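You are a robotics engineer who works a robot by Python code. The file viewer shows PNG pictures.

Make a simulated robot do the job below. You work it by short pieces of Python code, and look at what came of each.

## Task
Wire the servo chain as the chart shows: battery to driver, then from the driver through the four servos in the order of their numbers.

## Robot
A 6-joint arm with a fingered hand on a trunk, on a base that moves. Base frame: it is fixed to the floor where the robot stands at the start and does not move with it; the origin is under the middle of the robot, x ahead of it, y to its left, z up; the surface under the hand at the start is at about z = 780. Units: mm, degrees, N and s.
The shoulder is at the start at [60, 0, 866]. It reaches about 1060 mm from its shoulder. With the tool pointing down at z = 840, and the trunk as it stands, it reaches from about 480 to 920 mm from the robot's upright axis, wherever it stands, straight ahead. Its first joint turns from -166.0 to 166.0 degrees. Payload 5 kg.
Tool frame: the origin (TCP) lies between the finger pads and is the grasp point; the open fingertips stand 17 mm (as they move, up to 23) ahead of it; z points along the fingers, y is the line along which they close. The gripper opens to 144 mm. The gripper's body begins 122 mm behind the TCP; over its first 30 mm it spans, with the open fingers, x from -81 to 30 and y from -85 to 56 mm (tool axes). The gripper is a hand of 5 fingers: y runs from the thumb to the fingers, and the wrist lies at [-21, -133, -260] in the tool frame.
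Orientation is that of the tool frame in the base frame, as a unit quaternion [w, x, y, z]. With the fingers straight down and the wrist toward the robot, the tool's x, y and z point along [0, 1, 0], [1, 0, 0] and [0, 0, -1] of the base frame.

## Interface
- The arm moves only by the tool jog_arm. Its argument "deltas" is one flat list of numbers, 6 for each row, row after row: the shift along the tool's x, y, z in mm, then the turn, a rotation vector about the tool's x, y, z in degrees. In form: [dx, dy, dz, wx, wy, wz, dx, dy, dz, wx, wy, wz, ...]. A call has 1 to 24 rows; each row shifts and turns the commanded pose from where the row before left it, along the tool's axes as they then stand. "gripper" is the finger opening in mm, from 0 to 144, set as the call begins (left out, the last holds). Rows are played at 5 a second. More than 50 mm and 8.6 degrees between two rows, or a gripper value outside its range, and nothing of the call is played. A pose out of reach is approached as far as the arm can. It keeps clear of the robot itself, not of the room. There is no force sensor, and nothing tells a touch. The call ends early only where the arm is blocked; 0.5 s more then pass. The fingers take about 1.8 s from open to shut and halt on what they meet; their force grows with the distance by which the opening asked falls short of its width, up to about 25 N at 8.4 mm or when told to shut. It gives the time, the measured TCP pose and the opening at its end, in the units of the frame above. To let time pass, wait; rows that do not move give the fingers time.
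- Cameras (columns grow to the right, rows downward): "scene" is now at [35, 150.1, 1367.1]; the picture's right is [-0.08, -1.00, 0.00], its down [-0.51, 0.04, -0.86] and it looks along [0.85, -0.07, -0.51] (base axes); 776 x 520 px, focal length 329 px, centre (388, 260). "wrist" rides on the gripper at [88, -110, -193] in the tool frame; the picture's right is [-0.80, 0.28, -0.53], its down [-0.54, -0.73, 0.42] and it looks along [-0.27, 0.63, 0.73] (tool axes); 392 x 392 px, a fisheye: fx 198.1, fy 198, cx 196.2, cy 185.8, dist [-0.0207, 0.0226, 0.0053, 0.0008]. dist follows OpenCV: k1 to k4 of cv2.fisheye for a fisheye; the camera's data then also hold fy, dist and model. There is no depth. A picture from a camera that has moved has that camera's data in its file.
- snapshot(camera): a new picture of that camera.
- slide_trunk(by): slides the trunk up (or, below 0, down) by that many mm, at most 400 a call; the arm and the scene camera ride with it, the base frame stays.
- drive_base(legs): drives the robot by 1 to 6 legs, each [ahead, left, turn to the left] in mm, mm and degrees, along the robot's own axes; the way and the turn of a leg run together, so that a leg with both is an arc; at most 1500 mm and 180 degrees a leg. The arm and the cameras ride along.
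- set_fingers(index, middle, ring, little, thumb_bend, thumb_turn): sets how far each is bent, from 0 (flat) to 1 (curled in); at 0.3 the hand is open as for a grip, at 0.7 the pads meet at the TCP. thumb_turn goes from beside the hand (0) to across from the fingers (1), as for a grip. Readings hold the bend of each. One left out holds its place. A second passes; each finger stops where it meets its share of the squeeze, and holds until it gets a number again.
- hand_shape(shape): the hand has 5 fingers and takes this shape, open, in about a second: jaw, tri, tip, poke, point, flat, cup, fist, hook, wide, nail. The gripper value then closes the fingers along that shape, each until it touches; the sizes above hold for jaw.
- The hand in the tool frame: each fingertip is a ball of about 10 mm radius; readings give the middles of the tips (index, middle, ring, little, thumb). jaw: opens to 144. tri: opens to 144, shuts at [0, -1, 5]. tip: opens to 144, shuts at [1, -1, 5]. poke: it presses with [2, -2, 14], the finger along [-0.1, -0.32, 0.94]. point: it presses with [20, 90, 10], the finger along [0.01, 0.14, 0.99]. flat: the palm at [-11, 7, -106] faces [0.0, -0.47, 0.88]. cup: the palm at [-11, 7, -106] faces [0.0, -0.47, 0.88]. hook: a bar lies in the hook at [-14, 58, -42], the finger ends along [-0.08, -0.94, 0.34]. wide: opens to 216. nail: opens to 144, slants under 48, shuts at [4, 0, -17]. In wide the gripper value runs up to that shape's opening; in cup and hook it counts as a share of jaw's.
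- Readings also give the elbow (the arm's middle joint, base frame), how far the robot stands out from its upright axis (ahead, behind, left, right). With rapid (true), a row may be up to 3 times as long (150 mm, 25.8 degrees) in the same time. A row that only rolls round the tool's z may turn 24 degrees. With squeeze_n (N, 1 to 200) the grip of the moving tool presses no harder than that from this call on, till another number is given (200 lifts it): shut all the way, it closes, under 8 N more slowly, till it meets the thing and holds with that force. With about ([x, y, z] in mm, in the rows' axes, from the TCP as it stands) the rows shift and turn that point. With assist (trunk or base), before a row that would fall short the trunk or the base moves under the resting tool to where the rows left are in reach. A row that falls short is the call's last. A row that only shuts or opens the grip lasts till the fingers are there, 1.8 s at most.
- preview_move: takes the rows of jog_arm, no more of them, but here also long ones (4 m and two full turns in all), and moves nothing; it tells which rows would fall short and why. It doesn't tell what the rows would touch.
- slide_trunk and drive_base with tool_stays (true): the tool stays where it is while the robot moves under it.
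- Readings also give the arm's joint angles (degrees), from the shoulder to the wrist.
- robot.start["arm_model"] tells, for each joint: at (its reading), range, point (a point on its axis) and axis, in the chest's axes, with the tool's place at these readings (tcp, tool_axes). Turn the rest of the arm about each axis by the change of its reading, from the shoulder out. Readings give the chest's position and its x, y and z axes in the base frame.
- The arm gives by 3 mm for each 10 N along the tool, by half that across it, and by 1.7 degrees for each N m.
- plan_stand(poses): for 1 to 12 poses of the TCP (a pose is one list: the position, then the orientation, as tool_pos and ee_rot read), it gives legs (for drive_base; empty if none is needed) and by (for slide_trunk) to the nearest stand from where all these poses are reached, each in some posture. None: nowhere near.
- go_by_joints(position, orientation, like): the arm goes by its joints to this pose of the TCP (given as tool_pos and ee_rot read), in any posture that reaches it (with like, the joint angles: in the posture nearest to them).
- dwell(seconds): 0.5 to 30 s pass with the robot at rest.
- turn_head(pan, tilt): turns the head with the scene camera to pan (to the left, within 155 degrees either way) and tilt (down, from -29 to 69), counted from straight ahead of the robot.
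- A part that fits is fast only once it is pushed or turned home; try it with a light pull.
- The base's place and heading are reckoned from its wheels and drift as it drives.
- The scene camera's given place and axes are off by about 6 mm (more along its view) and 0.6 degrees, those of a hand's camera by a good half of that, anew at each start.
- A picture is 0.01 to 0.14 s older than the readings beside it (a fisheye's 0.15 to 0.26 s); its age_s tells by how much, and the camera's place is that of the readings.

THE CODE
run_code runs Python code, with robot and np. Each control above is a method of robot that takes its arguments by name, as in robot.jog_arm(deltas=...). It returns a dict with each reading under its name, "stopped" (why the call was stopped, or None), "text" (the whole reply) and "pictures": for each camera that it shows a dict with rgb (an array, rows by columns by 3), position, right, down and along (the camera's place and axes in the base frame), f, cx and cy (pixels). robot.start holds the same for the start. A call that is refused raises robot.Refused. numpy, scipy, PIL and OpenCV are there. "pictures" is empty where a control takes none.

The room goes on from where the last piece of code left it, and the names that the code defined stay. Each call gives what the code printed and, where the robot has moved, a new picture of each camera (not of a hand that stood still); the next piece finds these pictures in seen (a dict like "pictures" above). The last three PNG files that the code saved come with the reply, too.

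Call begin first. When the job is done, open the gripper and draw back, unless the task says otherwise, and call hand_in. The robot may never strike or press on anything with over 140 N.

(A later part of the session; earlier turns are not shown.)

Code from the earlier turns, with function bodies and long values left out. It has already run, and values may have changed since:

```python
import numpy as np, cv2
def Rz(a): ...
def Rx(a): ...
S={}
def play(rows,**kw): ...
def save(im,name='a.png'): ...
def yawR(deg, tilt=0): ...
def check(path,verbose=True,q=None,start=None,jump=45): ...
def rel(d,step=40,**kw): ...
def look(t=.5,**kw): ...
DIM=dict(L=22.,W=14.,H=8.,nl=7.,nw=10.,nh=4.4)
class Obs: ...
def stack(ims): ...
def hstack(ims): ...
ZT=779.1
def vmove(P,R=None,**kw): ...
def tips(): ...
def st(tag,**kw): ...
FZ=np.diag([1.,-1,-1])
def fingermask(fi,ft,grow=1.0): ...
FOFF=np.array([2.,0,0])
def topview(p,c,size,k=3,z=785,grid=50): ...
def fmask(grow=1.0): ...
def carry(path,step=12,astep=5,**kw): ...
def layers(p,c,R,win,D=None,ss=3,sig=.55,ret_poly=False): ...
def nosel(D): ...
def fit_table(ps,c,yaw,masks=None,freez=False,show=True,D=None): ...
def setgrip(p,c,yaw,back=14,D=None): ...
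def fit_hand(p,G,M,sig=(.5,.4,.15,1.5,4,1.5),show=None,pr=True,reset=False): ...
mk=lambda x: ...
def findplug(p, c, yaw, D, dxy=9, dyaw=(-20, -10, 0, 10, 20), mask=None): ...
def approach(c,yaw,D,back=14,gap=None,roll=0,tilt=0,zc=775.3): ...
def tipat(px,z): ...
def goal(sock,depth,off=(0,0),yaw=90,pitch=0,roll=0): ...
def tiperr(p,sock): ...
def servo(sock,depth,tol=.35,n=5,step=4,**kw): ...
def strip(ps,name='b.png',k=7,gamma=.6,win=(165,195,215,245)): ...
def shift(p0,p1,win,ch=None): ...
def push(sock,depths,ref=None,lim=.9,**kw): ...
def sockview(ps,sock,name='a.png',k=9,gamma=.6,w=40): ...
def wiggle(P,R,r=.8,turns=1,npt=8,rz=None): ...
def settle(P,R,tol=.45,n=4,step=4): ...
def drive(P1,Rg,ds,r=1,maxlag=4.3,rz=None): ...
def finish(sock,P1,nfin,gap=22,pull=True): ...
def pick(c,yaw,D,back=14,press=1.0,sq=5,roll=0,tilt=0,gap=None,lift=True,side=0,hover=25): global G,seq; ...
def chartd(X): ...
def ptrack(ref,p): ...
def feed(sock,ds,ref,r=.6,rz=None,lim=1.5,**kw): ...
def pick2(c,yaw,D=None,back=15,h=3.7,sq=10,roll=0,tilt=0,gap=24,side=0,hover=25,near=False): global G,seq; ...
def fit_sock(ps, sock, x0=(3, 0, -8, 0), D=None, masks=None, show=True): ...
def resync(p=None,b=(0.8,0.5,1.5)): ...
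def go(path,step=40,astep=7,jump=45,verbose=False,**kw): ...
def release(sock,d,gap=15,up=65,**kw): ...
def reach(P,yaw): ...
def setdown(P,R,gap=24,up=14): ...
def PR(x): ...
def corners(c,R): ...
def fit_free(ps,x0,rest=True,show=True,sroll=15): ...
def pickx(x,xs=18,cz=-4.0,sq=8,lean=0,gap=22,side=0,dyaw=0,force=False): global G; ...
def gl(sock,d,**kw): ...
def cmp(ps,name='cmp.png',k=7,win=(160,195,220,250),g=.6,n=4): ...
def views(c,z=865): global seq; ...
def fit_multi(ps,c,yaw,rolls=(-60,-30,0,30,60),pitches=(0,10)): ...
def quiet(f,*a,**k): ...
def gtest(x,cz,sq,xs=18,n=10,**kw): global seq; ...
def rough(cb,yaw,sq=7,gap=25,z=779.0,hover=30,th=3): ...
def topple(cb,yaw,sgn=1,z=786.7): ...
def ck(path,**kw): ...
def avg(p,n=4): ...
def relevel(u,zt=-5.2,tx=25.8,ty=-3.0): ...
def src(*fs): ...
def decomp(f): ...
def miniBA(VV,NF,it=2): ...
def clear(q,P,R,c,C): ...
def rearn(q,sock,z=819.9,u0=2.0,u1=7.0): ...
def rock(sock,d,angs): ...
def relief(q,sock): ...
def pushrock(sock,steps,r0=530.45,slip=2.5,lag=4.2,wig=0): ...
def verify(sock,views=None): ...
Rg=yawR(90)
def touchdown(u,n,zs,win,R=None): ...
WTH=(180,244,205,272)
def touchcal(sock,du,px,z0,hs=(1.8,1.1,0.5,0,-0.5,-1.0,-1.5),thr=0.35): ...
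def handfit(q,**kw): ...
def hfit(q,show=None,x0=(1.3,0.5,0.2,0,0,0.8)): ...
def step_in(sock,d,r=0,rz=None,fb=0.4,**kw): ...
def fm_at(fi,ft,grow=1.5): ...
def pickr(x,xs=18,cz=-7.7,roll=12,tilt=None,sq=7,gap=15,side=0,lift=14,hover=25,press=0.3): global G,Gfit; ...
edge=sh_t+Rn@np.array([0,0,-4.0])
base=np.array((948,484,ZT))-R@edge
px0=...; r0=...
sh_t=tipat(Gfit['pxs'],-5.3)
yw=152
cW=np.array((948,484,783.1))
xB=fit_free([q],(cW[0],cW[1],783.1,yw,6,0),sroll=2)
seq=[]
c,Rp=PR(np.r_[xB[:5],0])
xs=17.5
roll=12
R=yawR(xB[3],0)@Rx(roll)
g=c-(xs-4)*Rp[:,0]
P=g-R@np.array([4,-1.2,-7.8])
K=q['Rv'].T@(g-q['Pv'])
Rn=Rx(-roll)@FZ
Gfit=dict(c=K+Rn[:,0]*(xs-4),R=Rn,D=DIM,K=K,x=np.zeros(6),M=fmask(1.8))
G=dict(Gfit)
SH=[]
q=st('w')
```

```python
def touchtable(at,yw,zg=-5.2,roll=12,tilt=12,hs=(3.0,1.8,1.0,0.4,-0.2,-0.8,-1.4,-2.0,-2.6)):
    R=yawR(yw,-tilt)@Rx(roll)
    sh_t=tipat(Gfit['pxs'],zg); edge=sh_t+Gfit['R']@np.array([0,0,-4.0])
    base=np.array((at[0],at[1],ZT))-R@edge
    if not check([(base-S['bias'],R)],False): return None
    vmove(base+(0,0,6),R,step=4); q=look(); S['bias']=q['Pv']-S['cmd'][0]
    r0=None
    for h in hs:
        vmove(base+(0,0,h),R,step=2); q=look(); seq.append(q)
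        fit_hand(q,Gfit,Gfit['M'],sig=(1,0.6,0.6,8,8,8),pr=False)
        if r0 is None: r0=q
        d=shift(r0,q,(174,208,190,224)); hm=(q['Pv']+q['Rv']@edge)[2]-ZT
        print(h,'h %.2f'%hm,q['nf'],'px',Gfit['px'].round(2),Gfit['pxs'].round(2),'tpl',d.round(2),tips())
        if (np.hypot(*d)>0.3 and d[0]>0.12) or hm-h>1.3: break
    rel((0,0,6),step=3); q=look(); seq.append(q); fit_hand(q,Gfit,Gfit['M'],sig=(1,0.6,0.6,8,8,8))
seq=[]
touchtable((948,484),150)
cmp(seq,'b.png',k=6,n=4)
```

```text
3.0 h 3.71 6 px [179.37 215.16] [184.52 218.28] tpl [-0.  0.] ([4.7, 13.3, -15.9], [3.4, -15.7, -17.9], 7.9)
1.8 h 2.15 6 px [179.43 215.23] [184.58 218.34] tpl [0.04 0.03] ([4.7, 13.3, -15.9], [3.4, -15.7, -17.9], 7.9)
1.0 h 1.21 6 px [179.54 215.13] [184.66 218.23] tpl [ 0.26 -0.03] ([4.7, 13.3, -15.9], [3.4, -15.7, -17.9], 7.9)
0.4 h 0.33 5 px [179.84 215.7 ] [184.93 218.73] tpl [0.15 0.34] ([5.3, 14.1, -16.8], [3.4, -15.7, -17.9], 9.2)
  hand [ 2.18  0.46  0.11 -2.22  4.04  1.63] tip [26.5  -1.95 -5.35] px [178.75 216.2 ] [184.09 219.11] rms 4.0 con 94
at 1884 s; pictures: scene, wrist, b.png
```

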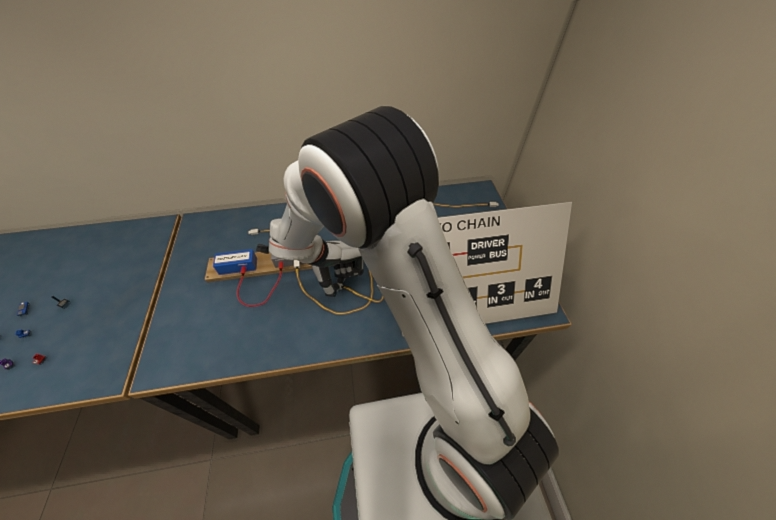

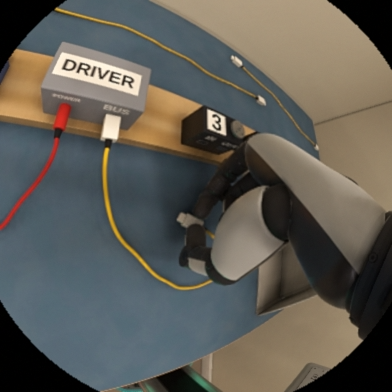

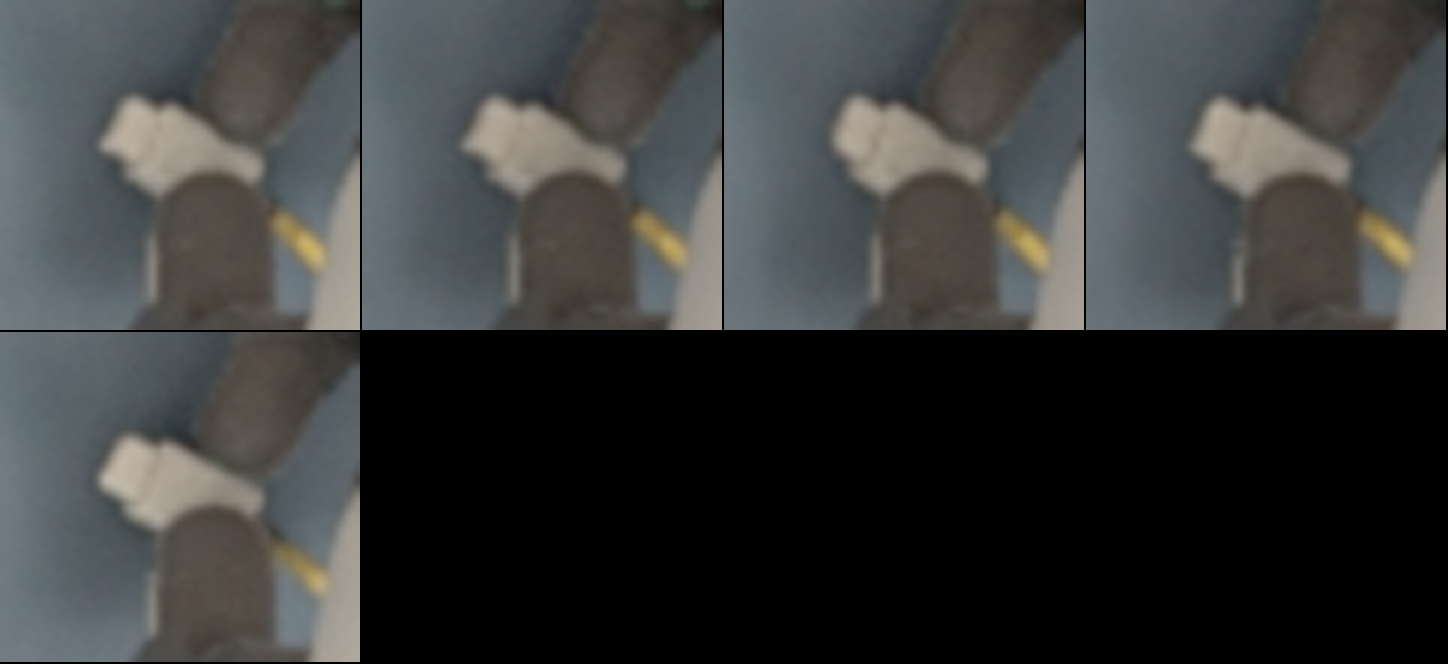

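```python
seq=[]
R=yawR(150,-6)@Rx(10)
P=np.array((948,484,783.3))-R@tipat(Gfit['pxs'],-3.6)
vmove(P+(0,0,3),R,step=3); vmove(P,R,step=2)
play([[0]*6],gripper=19); rel((0,0,25),step=5); q=st('open')
ps=[q]
for P,yw in [((975,475,835),120),((970,482,830),160)]:
    go([(np.array(P)-S['bias'],yawR(yw))],step=20); ps.append(st('v'))
c,yw=findplug(ps[1],np.array((948,484,783.1)),155,DIM,mask=fmask(2))
xB=fit_free(ps,(c[0],c[1],783.2,yw,6,0),show=False)
HV=[]
for P,yw in [((1010,520,880),110),((1085,545,875),90),((1150,570,880),100),((1110,590,885),135)]:
    if go([(np.array(P)-S['bias'],yawR(yw))],step=25): HV.append(avg(st('v'),2))
save(hstack([topview(q,(1076,586),(40,40),k=9,z=846,grid=10) for q in HV]),'a.png')
```

```text
open [964.78 474.26 806.31] [ 0.26 -0.04  0.3 ] ([4.2, 19.9, -15.7], [2.7, -21.1, -18.2], 19.5)
v [973.43 474.39 834.97] [0.21 0.11 0.42] ([4.2, 19.9, -15.7], [2.7, -21.1, -18.2], 19.5)
v [970.61 481.02 830.55] [0.26 0.18 0.65] ([4.2, 19.9, -15.7], [2.7, -21.1, -18.2], 19.5)
coarse [9.400e-01 9.475e+02 4.825e+02 1.650e+02]
fit [948.35 483.11 783.1  161.14] rms 6.5
free [947.73 483.17 783.11 160.16   9.04   0.95] zmin 779.05
v [1008.9   518.41  879.99] [0.38 0.16 0.48] ([4.2, 19.9, -15.7], [2.7, -21.1, -18.2], 19.5)
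v [1084.76  543.49  875.35] [0.13 0.32 0.46] ([4.2, 19.9, -15.7], [2.7, -21.1, -18.2], 19.5)
v [1148.82  568.48  880.82] [0.05 0.06 0.32] ([4.2, 19.9, -15.7], [2.7, -21.1, -18.2], 19.5)
v [1109.59  589.45  884.76] [0.16 0.17 0.11] ([4.2, 19.9, -15.7], [2.7, -21.1, -18.2], 19.5)
at 1901 s; pictures: scene, wrist, a.png
```

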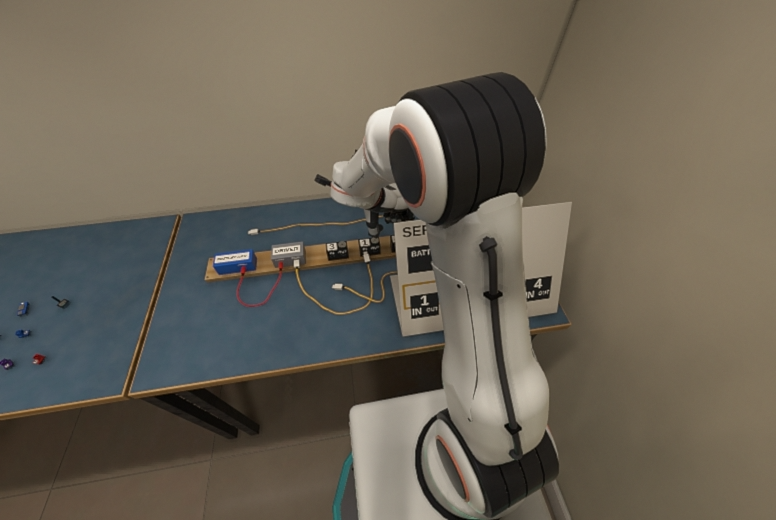

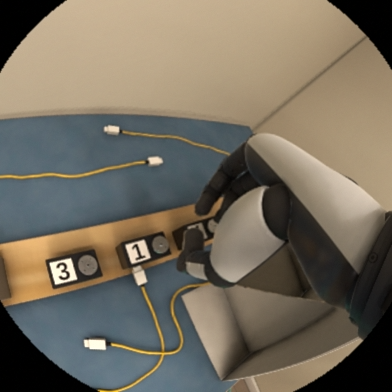

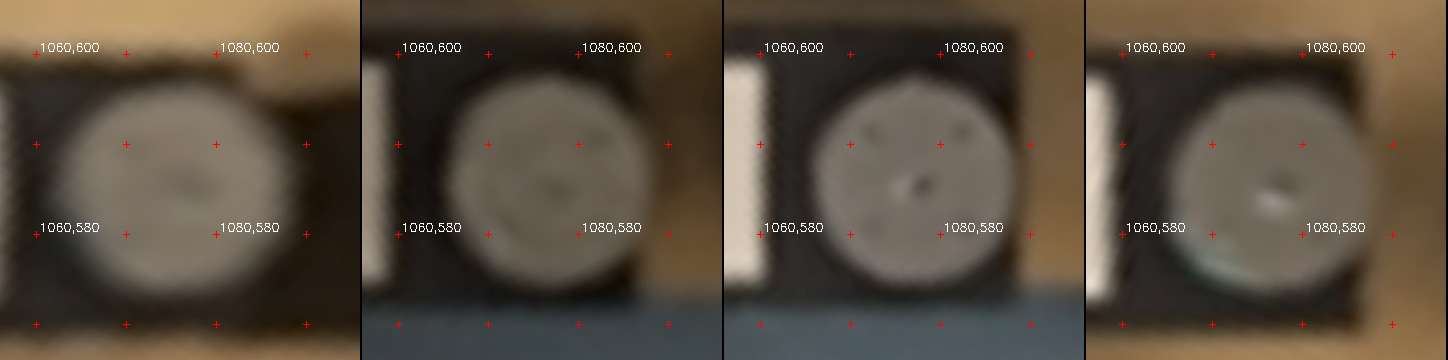

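```python
go([(np.array((1088,582,865))-S['bias'],Rg)],step=20,gripper=8)
p=touchdown(1088,582,np.arange(846,832,-0.8),WTH)
rel((0,0,20),step=10)
```

```text
845.2 [1087.56  582.08  844.92] 2 [-0.02  0.01] ([5.1, 14.6, -16.0], [2.8, -14.9, -18.1], 8.1)
844.4 [1087.6   581.74  843.62] 2 [ 0.04 -0.08] ([5.1, 14.6, -16.0], [2.8, -14.9, -18.1], 8.1)
843.6 [1087.63  581.75  843.57] 2 [ 0.05 -0.07] ([5.1, 14.6, -16.0], [2.8, -14.9, -18.1], 8.1)
842.8 [1087.85  582.24  842.33] 2 [ 0.17 -0.02] ([5.1, 14.6, -16.0], [2.8, -14.9, -18.1], 8.1)
842.0 [1087.86  581.95  841.39] 2 [ 0.17 -0.11] ([5.1, 14.6, -16.0], [2.8, -14.9, -18.1], 8.1)
841.2 [1087.92  581.67  840.53] 2 [ 0.22 -0.16] ([5.1, 14.6, -16.0], [2.8, -14.9, -18.1], 8.1)
840.4 [1087.55  581.39  840.22] 2 [ 0.18 -0.39] ([5.1, 14.6, -16.0], [3.0, -15.0, -18.1], 8.4)
839.6 [1087.53  581.28  839.77] 2 [ 0.13 -0.51] ([5.1, 14.6, -16.0], [3.0, -15.0, -18.1], 8.6)
838.8 [1087.53  581.77  839.63] 2 [ 0.93 -0.39] ([5.1, 14.6, -16.0], [3.1, -15.3, -17.8], 8.9)
at 1915 s; pictures: scene, wrist
```

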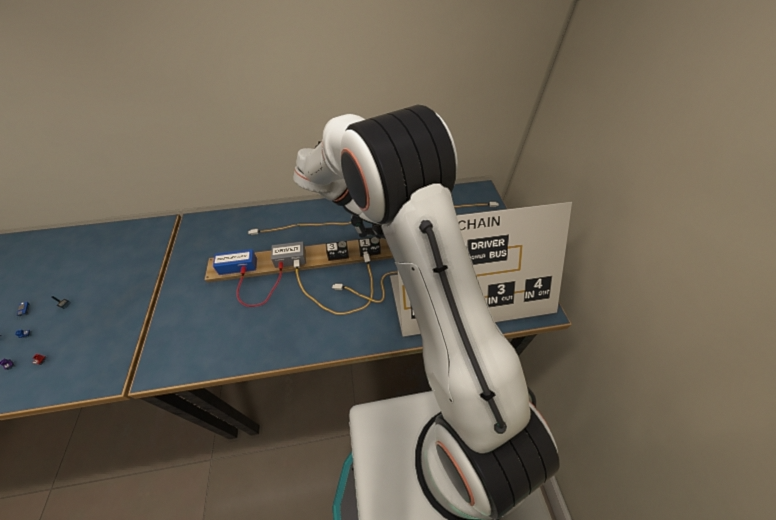

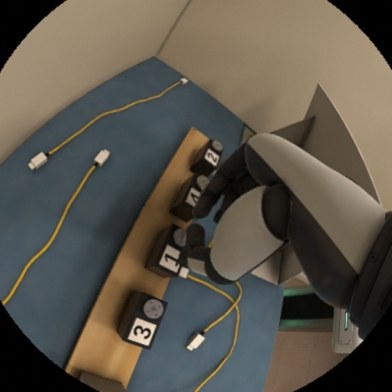

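```python
seq=[]; xB[5]=0
go([(np.array((1020,520,870))-S['bias'],yawR(125))],step=25,gripper=20)
ok=pickr(xB,xs=18,cz=-8.5,roll=0,sq=6,gap=20,press=0.7)
cmp(seq,'b.png',k=6,n=5)
```

```text
blade low corner z 779.1
hov [968.23 477.36 802.31] [0.16 0.07 0.46] ([3.4, 19.8, -16.0], [3.0, -21.3, -18.1], 17.6)
pre [965.76 479.   787.59] [0.18 0.11 0.42] ([3.4, 19.8, -16.0], [3.0, -21.3, -18.1], 17.6)
down [-0.21  0.5  -0.35]
shut [965.9  478.32 777.1 ] [0.15 0.06 0.33] ([4.7, 15.6, -16.3], [2.6, -15.6, -18.4], 10.3)
grip point [ 3.59 -1.56 -8.88] tip0 [24.59 -1.45 -8.84]
  hand [ 0.82 -1.5   1.28 -0.12  2.85  3.22] tip [25.35 -1.24 -9.12] px [181.39 215.19] [186.78 217.95] rms 4.2 con 113
up [965.97 477.62 791.35] [0.12 0.05 0.38] ([4.5, 14.9, -16.7], [2.6, -15.6, -18.4], 9.7)
  hand [ 1.35 -1.21  1.23  0.28  0.8   2.42] tip [25.92 -1.24 -9.82] px [181.26 214.75] [186.54 217.66] rms 4.1 con 97
at 1929 s; pictures: scene, wrist, b.png
```

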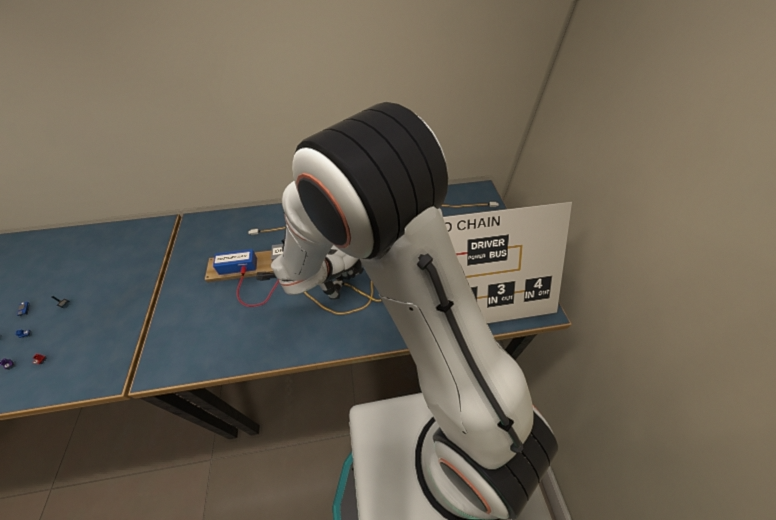

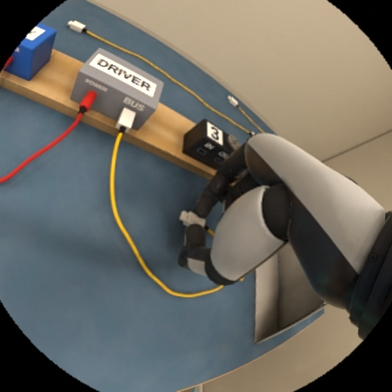

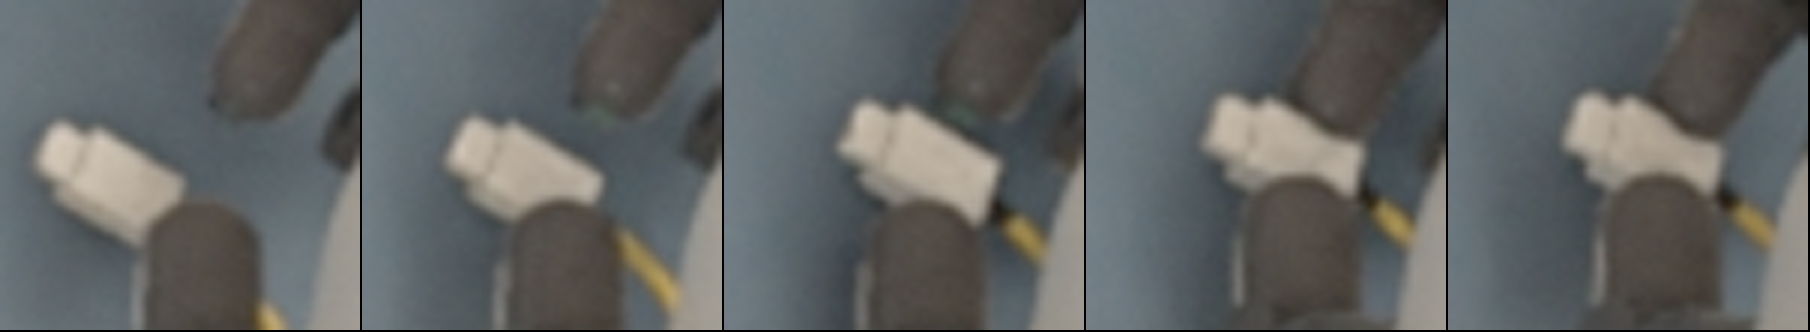

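```python
seq=[]; S['th']=5
def hornpose(uc,th,press=0.0,n0=585.5,zh=844.0):
    R=Rg@Rx(th); piv=np.array((4.0,-7.8,-3.7))
    return np.array((uc-7,n0,zh-press))-R@piv,R
for th in (0,9,18,20):
    print(th,ck([hornpose(1084.5,th)])[1][-1])
Gs=G; G=dict(T=np.array([25.5,1.0,-10.4]),R=Rx(-18)@FZ)
print(goal('1O',7)[0],ck([(goal('1O',-6)[0]+(0,0,45),goal('1O',-4)[1]),goal('1O',-6),goal('1O',9)])); G=Gs
P,R=hornpose(1084.5,0)
ok=carry([((985,495,825),yawR(135,-5)),((1035,530,856),yawR(105)),(P+(0,0,14),R)],step=14)
q=st('over'); S['bias']=q['Pv']-S['cmd'][0]
vmove(P+(0,0,3),R,step=4); q=st('pre'); S['bias']=S['bias']+0.7*(q['Pv']-P-(0,0,3))
cmp(seq,'b.png',k=9,n=2)
```

```text
0   {'table': (47, 'knuckles'), 'board': (15, 'knuckles'), 'wall': (161, 'cam'), 'rwall': (328, 'upper'), 'chart': (53, 'knuckles')} True
9   {'table': (46, 'knuckles'), 'board': (11, 'knuckles'), 'wall': (161, 'cam'), 'rwall': (328, 'upper'), 'chart': (48, 'knuckles')} True
18   {'table': (45, 'knuckles'), 'board': (6, 'knuckles'), 'wall': (161, 'cam'), 'rwall': (328, 'upper'), 'chart': (44, 'knuckles')} True
20   {'table': (45, 'knuckles'), 'board': (5, 'knuckles'), 'wall': (161, 'cam'), 'rwall': (328, 'upper'), 'chart': (43, 'knuckles')} False
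[1071.88516674  549.5         806.36802922] (False, ['[1072.  536.  851.] q [-13.  29. 105. -40.  62. 102.] err 0.0 jump 7', '  [1072.  536.  806.] q [-13.  34. 105. -40.  57. 106.] err 0.0 jump 5', '  [1072.  552.  806.] q [-13.  35. 102. -40.  58. 105.] err 0.0 jump 3', "  {'table': (42, 'knuckles'), 'board': (1, 'knuckles'), 'wall': (191, 'cam'), 'rwall': (328, 'upper'), 'chart': (3, 'knuckles')} False"])
over [1084.35  581.01  853.47] [ 0.17 -0.01  0.45] ([4.5, 14.9, -16.7], [2.6, -15.6, -18.4], 9.8)
pre [1085.64  581.74  843.74] [ 0.31 -0.11  0.53] ([4.5, 14.9, -16.7], [2.6, -15.6, -18.4], 9.8)
at 1936 s; pictures: scene, wrist, b.png
```

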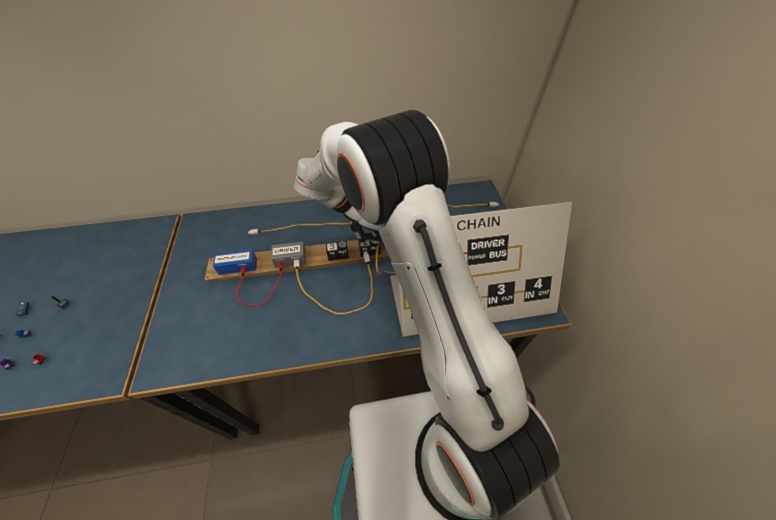

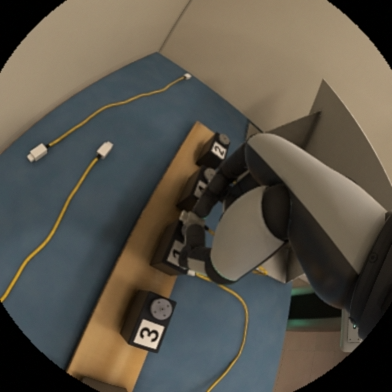

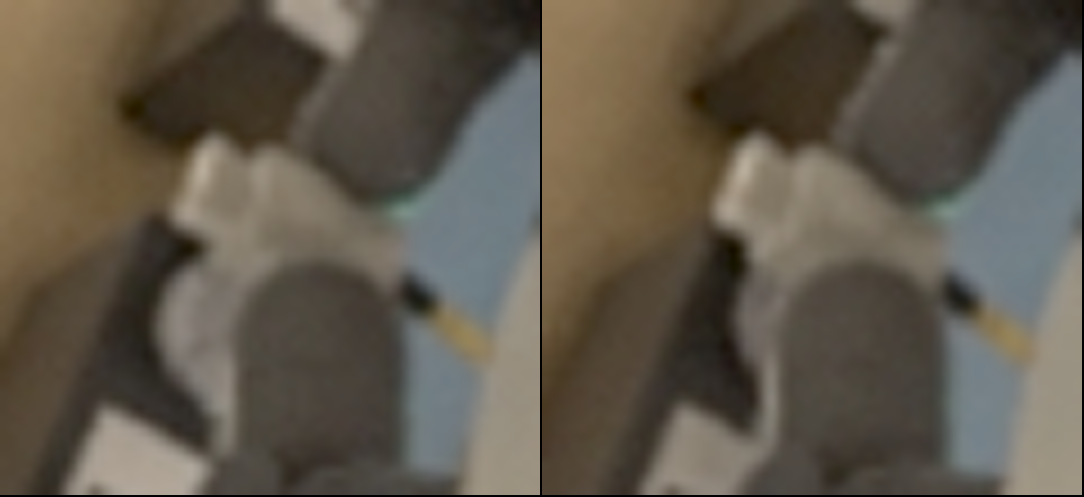

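```python
seq=[]
def hornpose(th,press=0.0,yw=60,hc=(1077,585.5),zh=844.0,side=0.3):
    R0=yawR(yw); R=R0@Rx(th); piv=np.array((4.0,-7.8,-3.7))
    return np.array((hc[0],hc[1],zh-press))+side*R0[:,1]-R@piv,R
print([ck([hornpose(th)])[1][-1] for th in (0,19)])
P,R=hornpose(0,-4); vmove(P,R,step=5,astep=6); q=st('pre'); S['bias']=S['bias']+0.8*(q['Pv']-P)
P,R=hornpose(0,0.5); vmove(P,R,step=2); q=st('down'); print((q['Pv']-P).round(2))
play([[0]*6],gripper=0,squeeze_n=3)
for th in (5,10):
    P,R=hornpose(th,0.8); vmove(P,R,step=2,astep=2); q=st('r%d'%th); print((q['Pv']-P).round(2))
cmp(seq,'b.png',k=8,n=4)
```

```text
["  {'table': (88, 'knuckles'), 'board': (26, 'knuckles'), 'wall': (122, 'cam'), 'rwall': (328, 'upper'), 'chart': (53, 'knuckles')} True", "  {'table': (73, 'knuckles'), 'board': (20, 'knuckles'), 'wall': (151, 'cam'), 'rwall': (328, 'upper'), 'chart': (32, 'knuckles')} True"]
pre [1081.34  578.47  844.56] [0.39 0.11 0.42] ([4.5, 14.9, -16.7], [2.6, -15.6, -18.4], 9.8)
down [1081.41  577.85  839.47] [0.2  0.2  0.43] ([4.5, 14.9, -16.7], [2.6, -15.6, -18.4], 9.8)
[-0.61 -0.14 -0.33]
r5 [1081.26  577.96  839.3 ] [0.24 0.12 0.38] ([3.1, 14.8, -16.5], [2.3, -17.1, -17.9], 10.6)
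[-0.45 -0.2   0.47]
r10 [1081.59  578.26  839.25] [0.35 0.25 0.43] ([3.1, 14.8, -16.5], [2.3, -17.1, -17.9], 10.7)
[ 0.23 -0.11  1.05]
at 1942 s; pictures: scene, wrist, b.png
```

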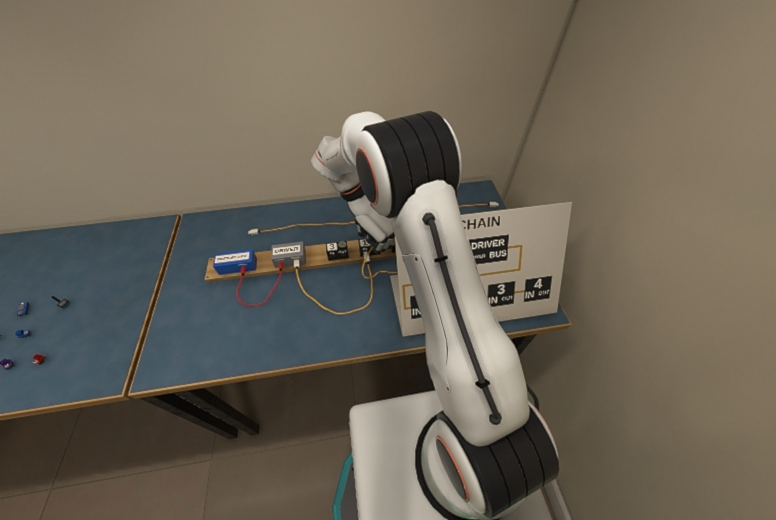

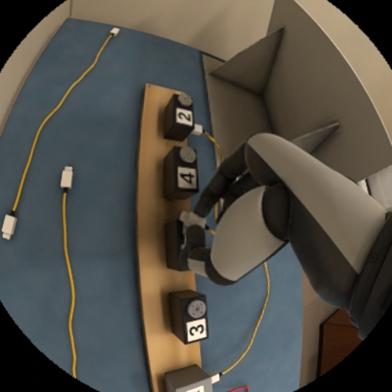

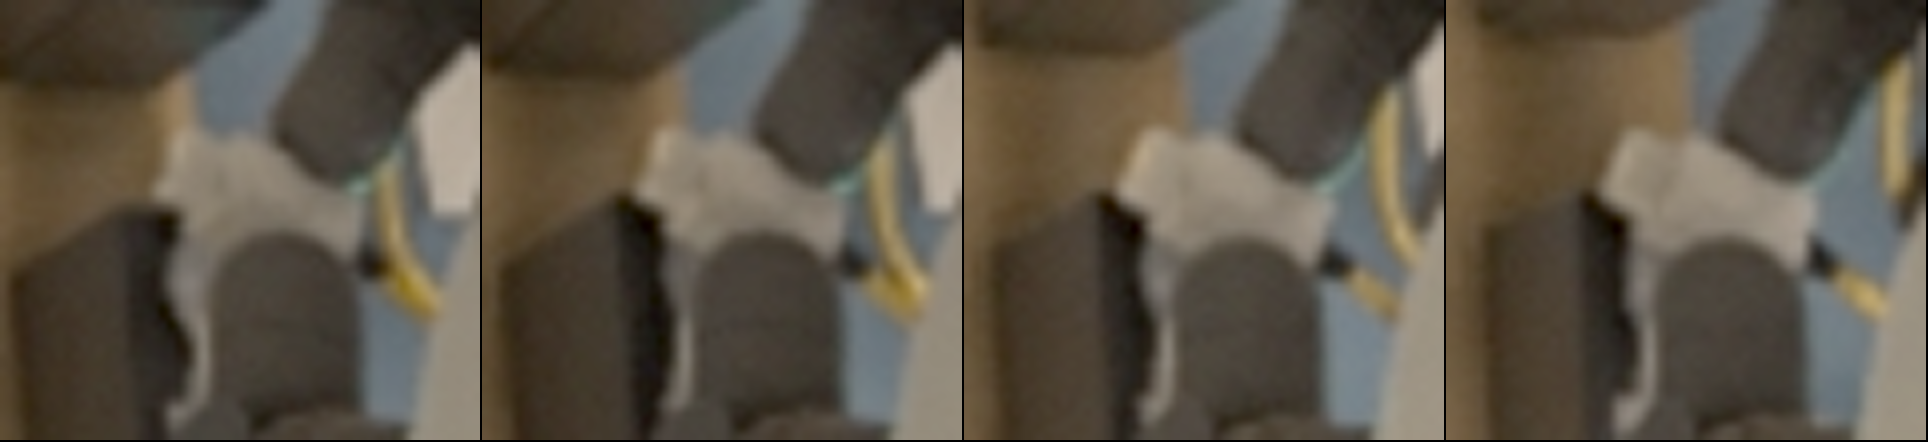

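```python
n0=len(seq)
play([[0]*6],gripper=0,squeeze_n=1.5)
for th,pr_ in ((14,1.3),(19,1.6)):
    P,R=hornpose(th,pr_); vmove(P,R,step=2,astep=2); q=st('r%d'%th); print((q['Pv']-P).round(2))
robot.dwell(seconds=1); q=st('w'); print((q['Pv']-P).round(2))
cmp(seq[n0-1:],'b.png',k=8,n=4)
for q in (seq[1],seq[-1]):
    xx=quiet(fit_free,[q],(1077+7.3*0.866+14.5*0.5,585.5-7.3*0.5+14.5*0.866,848.2,60,0,0),rest=False,show=True,sroll=30); print(np.round(xx,2))
```

```text
r14 [1081.67  577.82  838.36] [ 0.09 -0.11  0.45] ([3.1, 14.8, -16.5], [4.4, -17.5, -18.2], 11.5)
[ 0.63 -0.73  1.14]
r19 [1081.09  578.27  837.17] [0.54 0.03 0.35] ([3.1, 14.8, -16.5], [4.4, -17.5, -18.2], 11.5)
[ 0.49 -0.54  0.81]
w [1081.17  578.31  837.18] [0.53 0.05 0.33] ([3.1, 14.8, -16.5], [3.0, -17.4, -17.6], 11.2)
[ 0.57 -0.49  0.82]
[1086.15  600.92  859.76   63.2    -8.41    2.02]
[1092.57  596.31  859.09   62.64   -7.77   18.13]
at 1948 s; pictures: scene, wrist, b.png, f.png
```

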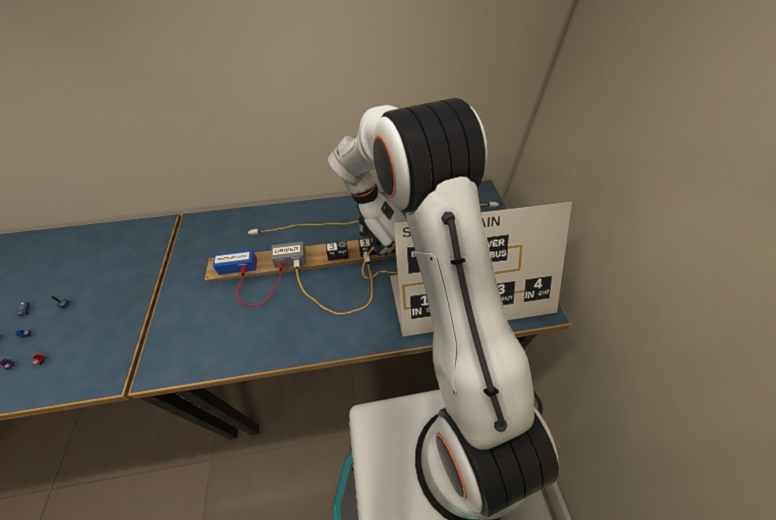

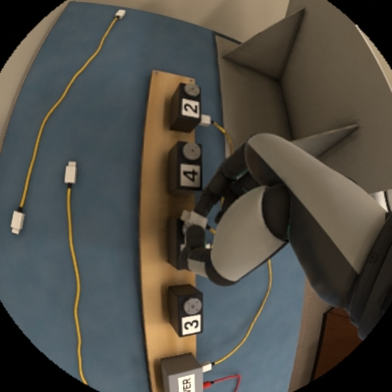

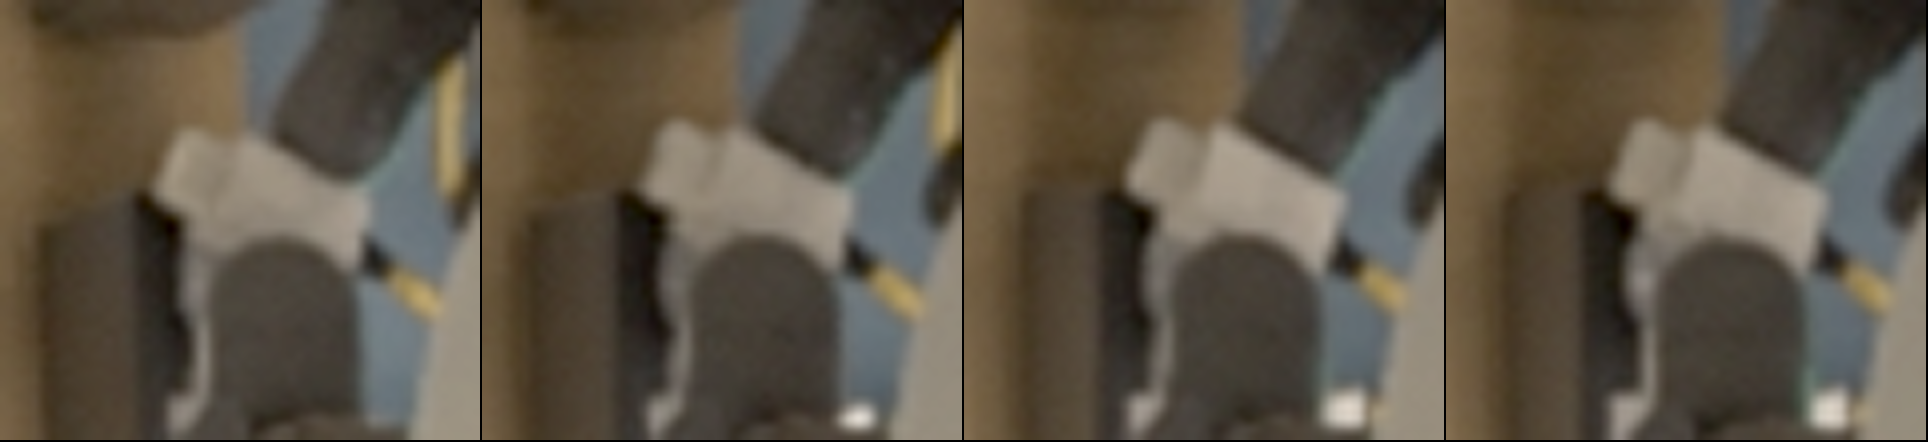

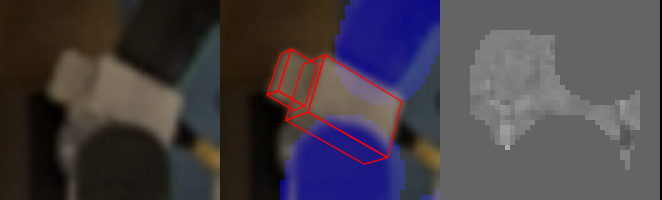

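```python
n0=len(seq)
P,R=hornpose(19,1.0); vmove(P,R,step=2)
play([[0]*6],gripper=0,squeeze_n=8); q=avg(st('shut'),3); print((q['Pv']-P).round(2))
def maskD():  # thumb in front of plug, index partly behind it
    fi,ft,_=tips(); return fingermask(np.array(fi)+FOFF+(0,3.0,0),np.array(ft)+FOFF,1.6)
SH=[]
c,yw=fit_table([q],np.array((1077+7.3*0.866+14.5*0.5,585.5-7.3*0.5+14.5*0.866,848.0)),60,[maskD()],show=SH)
cc=q['Rv'].T@(c-q['Pv']); Rr=q['Rv'].T@Rz(yw); print(cc.round(2),Rr.round(3))
Gfit=dict(c=cc,R=Rr,D=DIM,K=cc-14*Rr[:,0],x=np.zeros(6),M=maskD())
fit_hand(q,Gfit,Gfit['M'],sig=(1,0.4,0.3,5,5,3)); px_h=Gfit['px'].copy(); qh=q
rel((0,0,4),step=2); rel((0,0,8),step=4); q=avg(st('up'),3)
fit_hand(q,Gfit,Gfit['M'],sig=(1,0.4,0.3,5,5,3),show=SH)
print('tip0',(cc+7*Rr[:,0]).round(2),'tail shift',shift(qh,q,(194,214,205,228)).round(2))
save(stack(SH),'a.png'); cmp([seq[n0-1],qh,q],'b.png',k=9,n=4)
```

```text
shut [1080.67  578.11  837.16] [0.51 0.06 0.36] ([3.1, 14.8, -16.5], [3.6, -16.0, -17.8], 10.4)
[ 0.07 -0.69  0.19]
fit [1093.26  592.11  848.     64.65] rms 5.1
[ 18.48   0.25 -11.44] [[ 0.997 -0.075  0.007]
 [-0.068 -0.941 -0.331]
 [ 0.031  0.329 -0.944]]
  hand [ 0.13  0.38  0.43  9.3  -2.35 -0.21] tip [ 25.56  -0.88 -12.34] px [182.72 213.94] [188.01 216.75] rms 4.6 con 67
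up [1081.56  578.41  848.52] [0.42 0.06 0.41] ([3.1, 14.8, -16.5], [3.6, -16.0, -17.8], 10.3)
  hand [ 0.14  0.37  0.37 12.34 -3.42  0.18] tip [ 25.55  -1.05 -12.64] px [182.81 213.99] [188.07 216.78] rms 4.7 con 66
tip0 [ 25.46  -0.23 -11.22] tail shift [-0.1   0.04]
at 1951 s; pictures: scene, wrist, a.png, b.png
```

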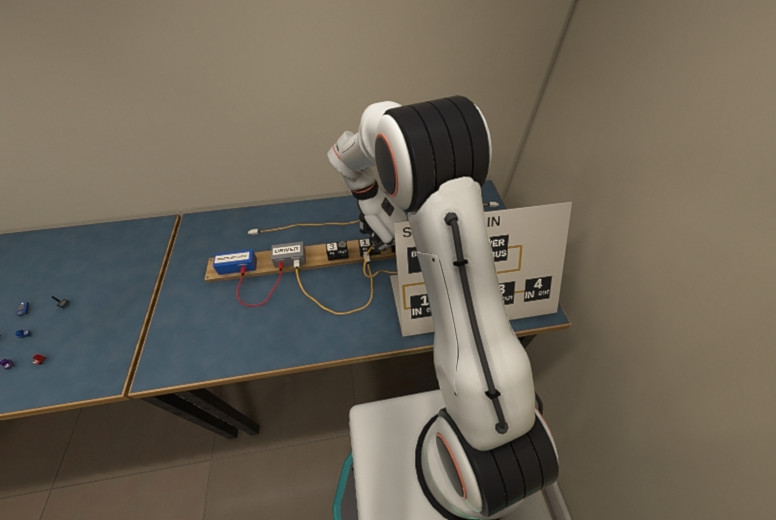

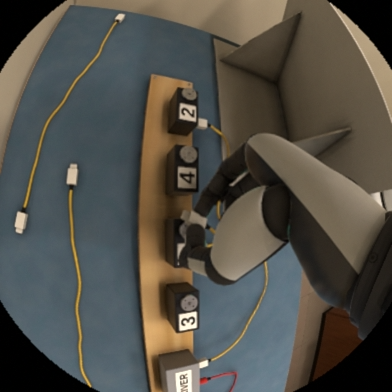

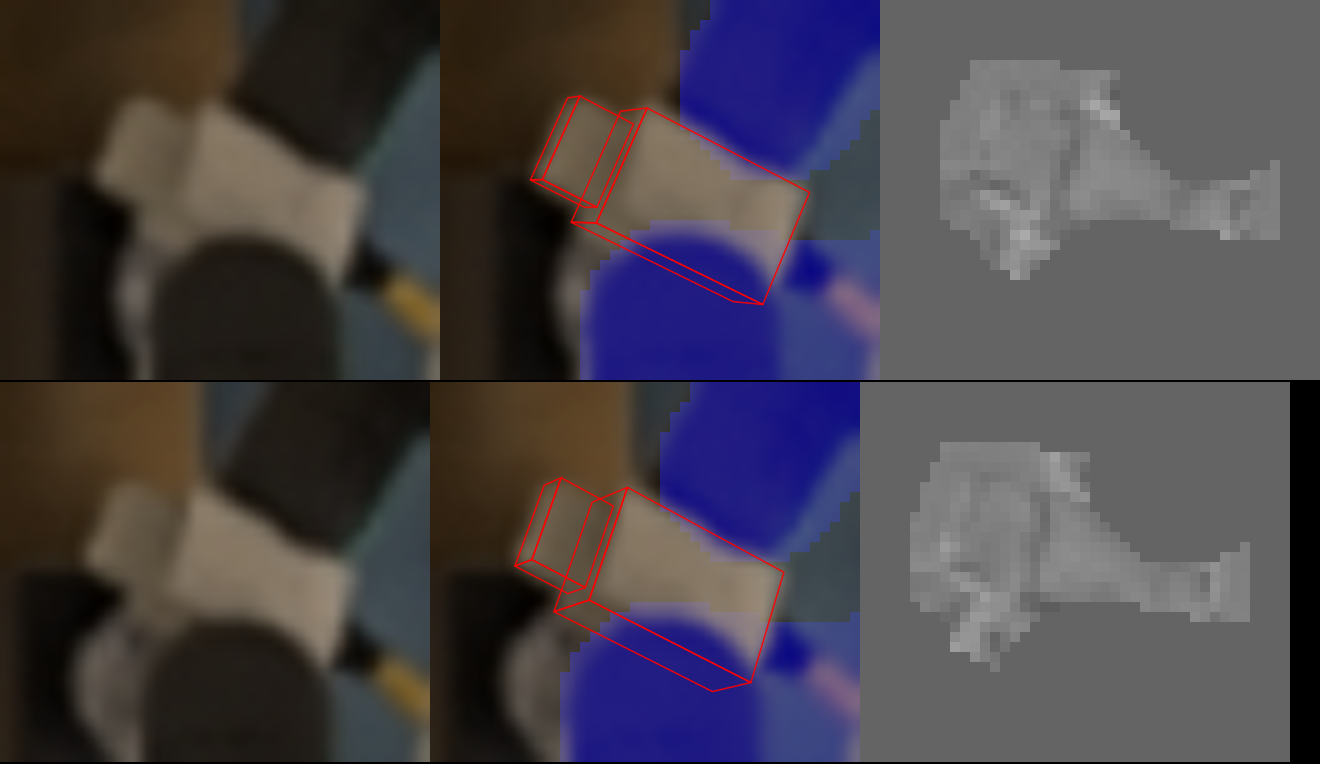

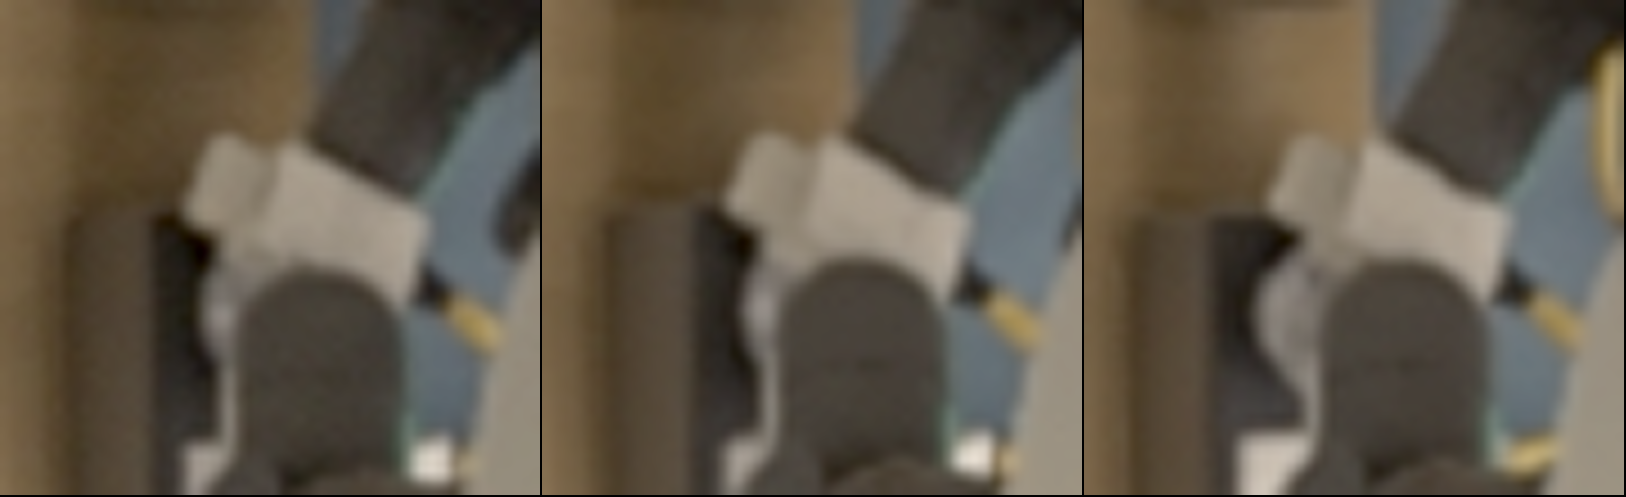

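```python
seq=[]
ok=carry([((1070,545,852),yawR(85)@Rx(19)),((1020,505,835),yawR(125)@Rx(19)),((995,490,815),yawR(140)@Rx(19))],step=14)
q=avg(st('v'),4); SH=[]
Gfit['M']=maskD()
for r0_ in (0,10):
    Gfit['x']=np.array([0,0,0,r0_,0,0.]); fit_hand(q,Gfit,Gfit['M'],sig=(1,0.6,0.6,15,8,5),show=SH)
save(stack(SH),'a.png'); cmp([q],'b.png',k=14,win=(170,200,215,235))
```

```text
v [998.47 490.62 816.7 ] [0.13 0.09 0.29] ([3.1, 14.8, -16.5], [3.6, -16.0, -17.8], 10.3)
  hand [ 0.49  0.69  2.01 17.53  0.22 -1.29] tip [ 25.94  -1.1  -12.88] px [182.61 213.78] [187.99 216.68] rms 4.6 con 101
  hand [ 0.4   0.63  1.72 17.29  0.16 -1.21] tip [ 25.85  -0.97 -12.64] px [182.61 213.79] [187.99 216.68] rms 4.6 con 101
at 1956 s; pictures: scene, wrist, a.png, b.png
```

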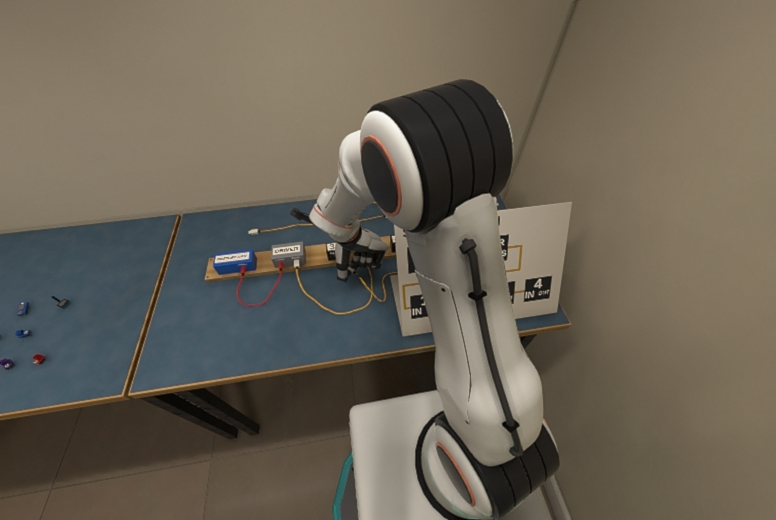

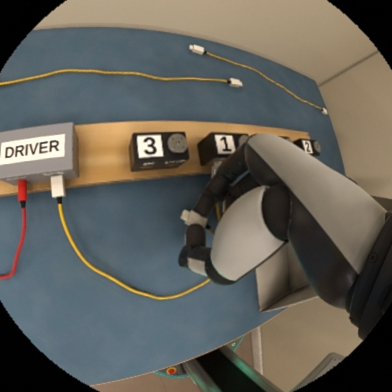

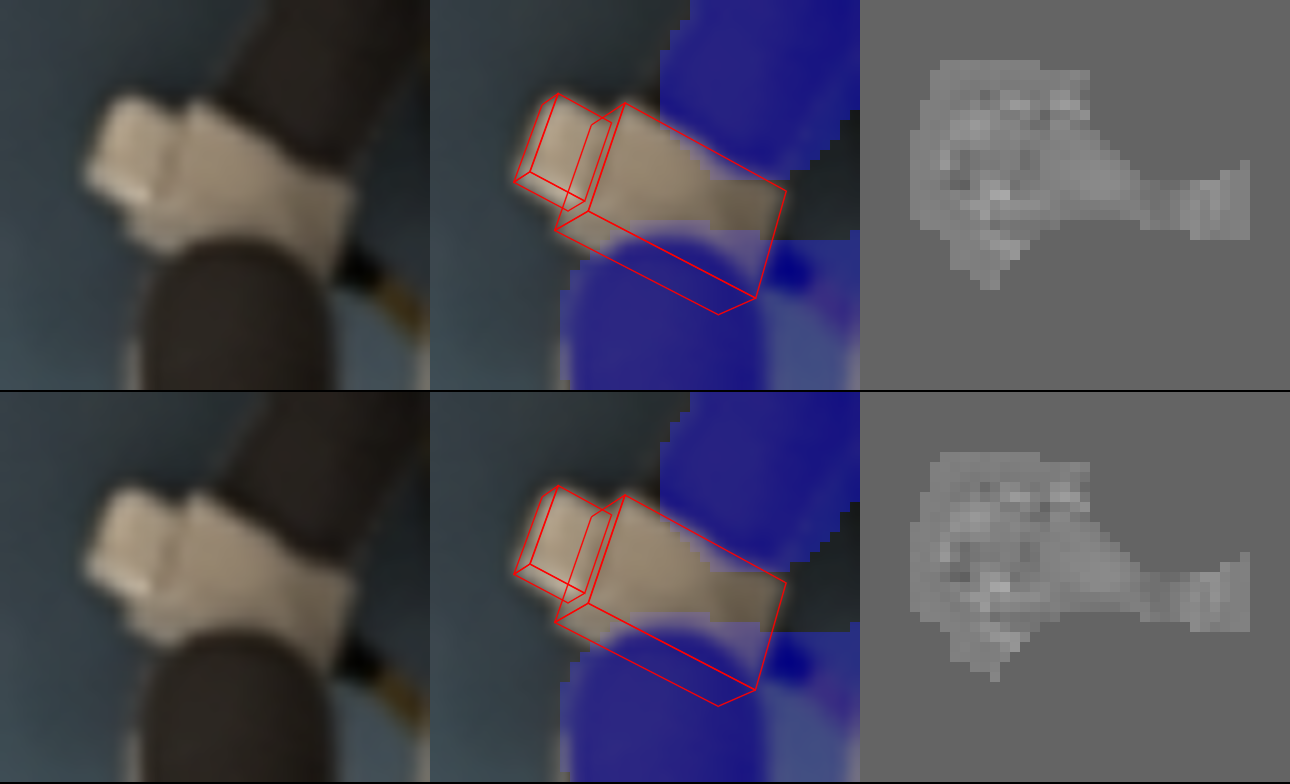

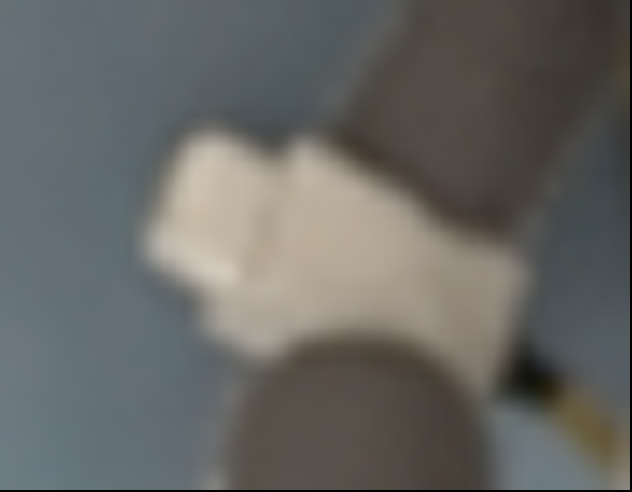

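```python
seq=[]
ok=carry([((975,482,800),yawR(148)@Rx(8)),((966,478,785),yawR(150)@Rx(2))],step=10)
q=st('pre'); S['bias']=q['Pv']-S['cmd'][0]
vmove((966,478,776.0),yawR(150)@Rx(2),step=2)
play([[0]*6],gripper=15); play([[0]*6],gripper=20); rel((0,0,28),step=5); q=st('open')
ps=[q]
for P,yw in [((975,475,835),120),((970,482,830),160)]:
    go([(np.array(P)-S['bias'],yawR(yw))],step=20); ps.append(st('v'))
c,yw=findplug(ps[1],np.array((949,486,783.1)),155,DIM,mask=fmask(2))
xB=fit_free(ps,(c[0],c[1],783.2,yw,6,0))
```

```text
pre [967.85 477.36 785.71] [0.04 0.09 0.21] ([3.1, 14.8, -16.5], [3.6, -16.0, -17.8], 10.3)
open [965.5  477.44 804.57] [0.12 0.03 0.2 ] ([3.1, 20.8, -15.1], [3.0, -22.0, -17.8], 20.1)
v [973.8  475.06 835.54] [ 0.19 -0.    0.34] ([3.1, 20.8, -15.1], [3.0, -22.0, -17.8], 20.1)
v [969.89 481.78 831.14] [ 0.3  -0.15  0.38] ([3.1, 20.8, -15.1], [3.0, -22.0, -17.8], 20.1)
coarse [9.300e-01 9.510e+02 4.855e+02 1.650e+02]
fit [951.89 486.33 783.1  159.29] rms 6.8
free [951.38 486.28 783.08 158.95   7.47   1.16] zmin 778.97
at 1968 s; pictures: scene, wrist, f.png
```

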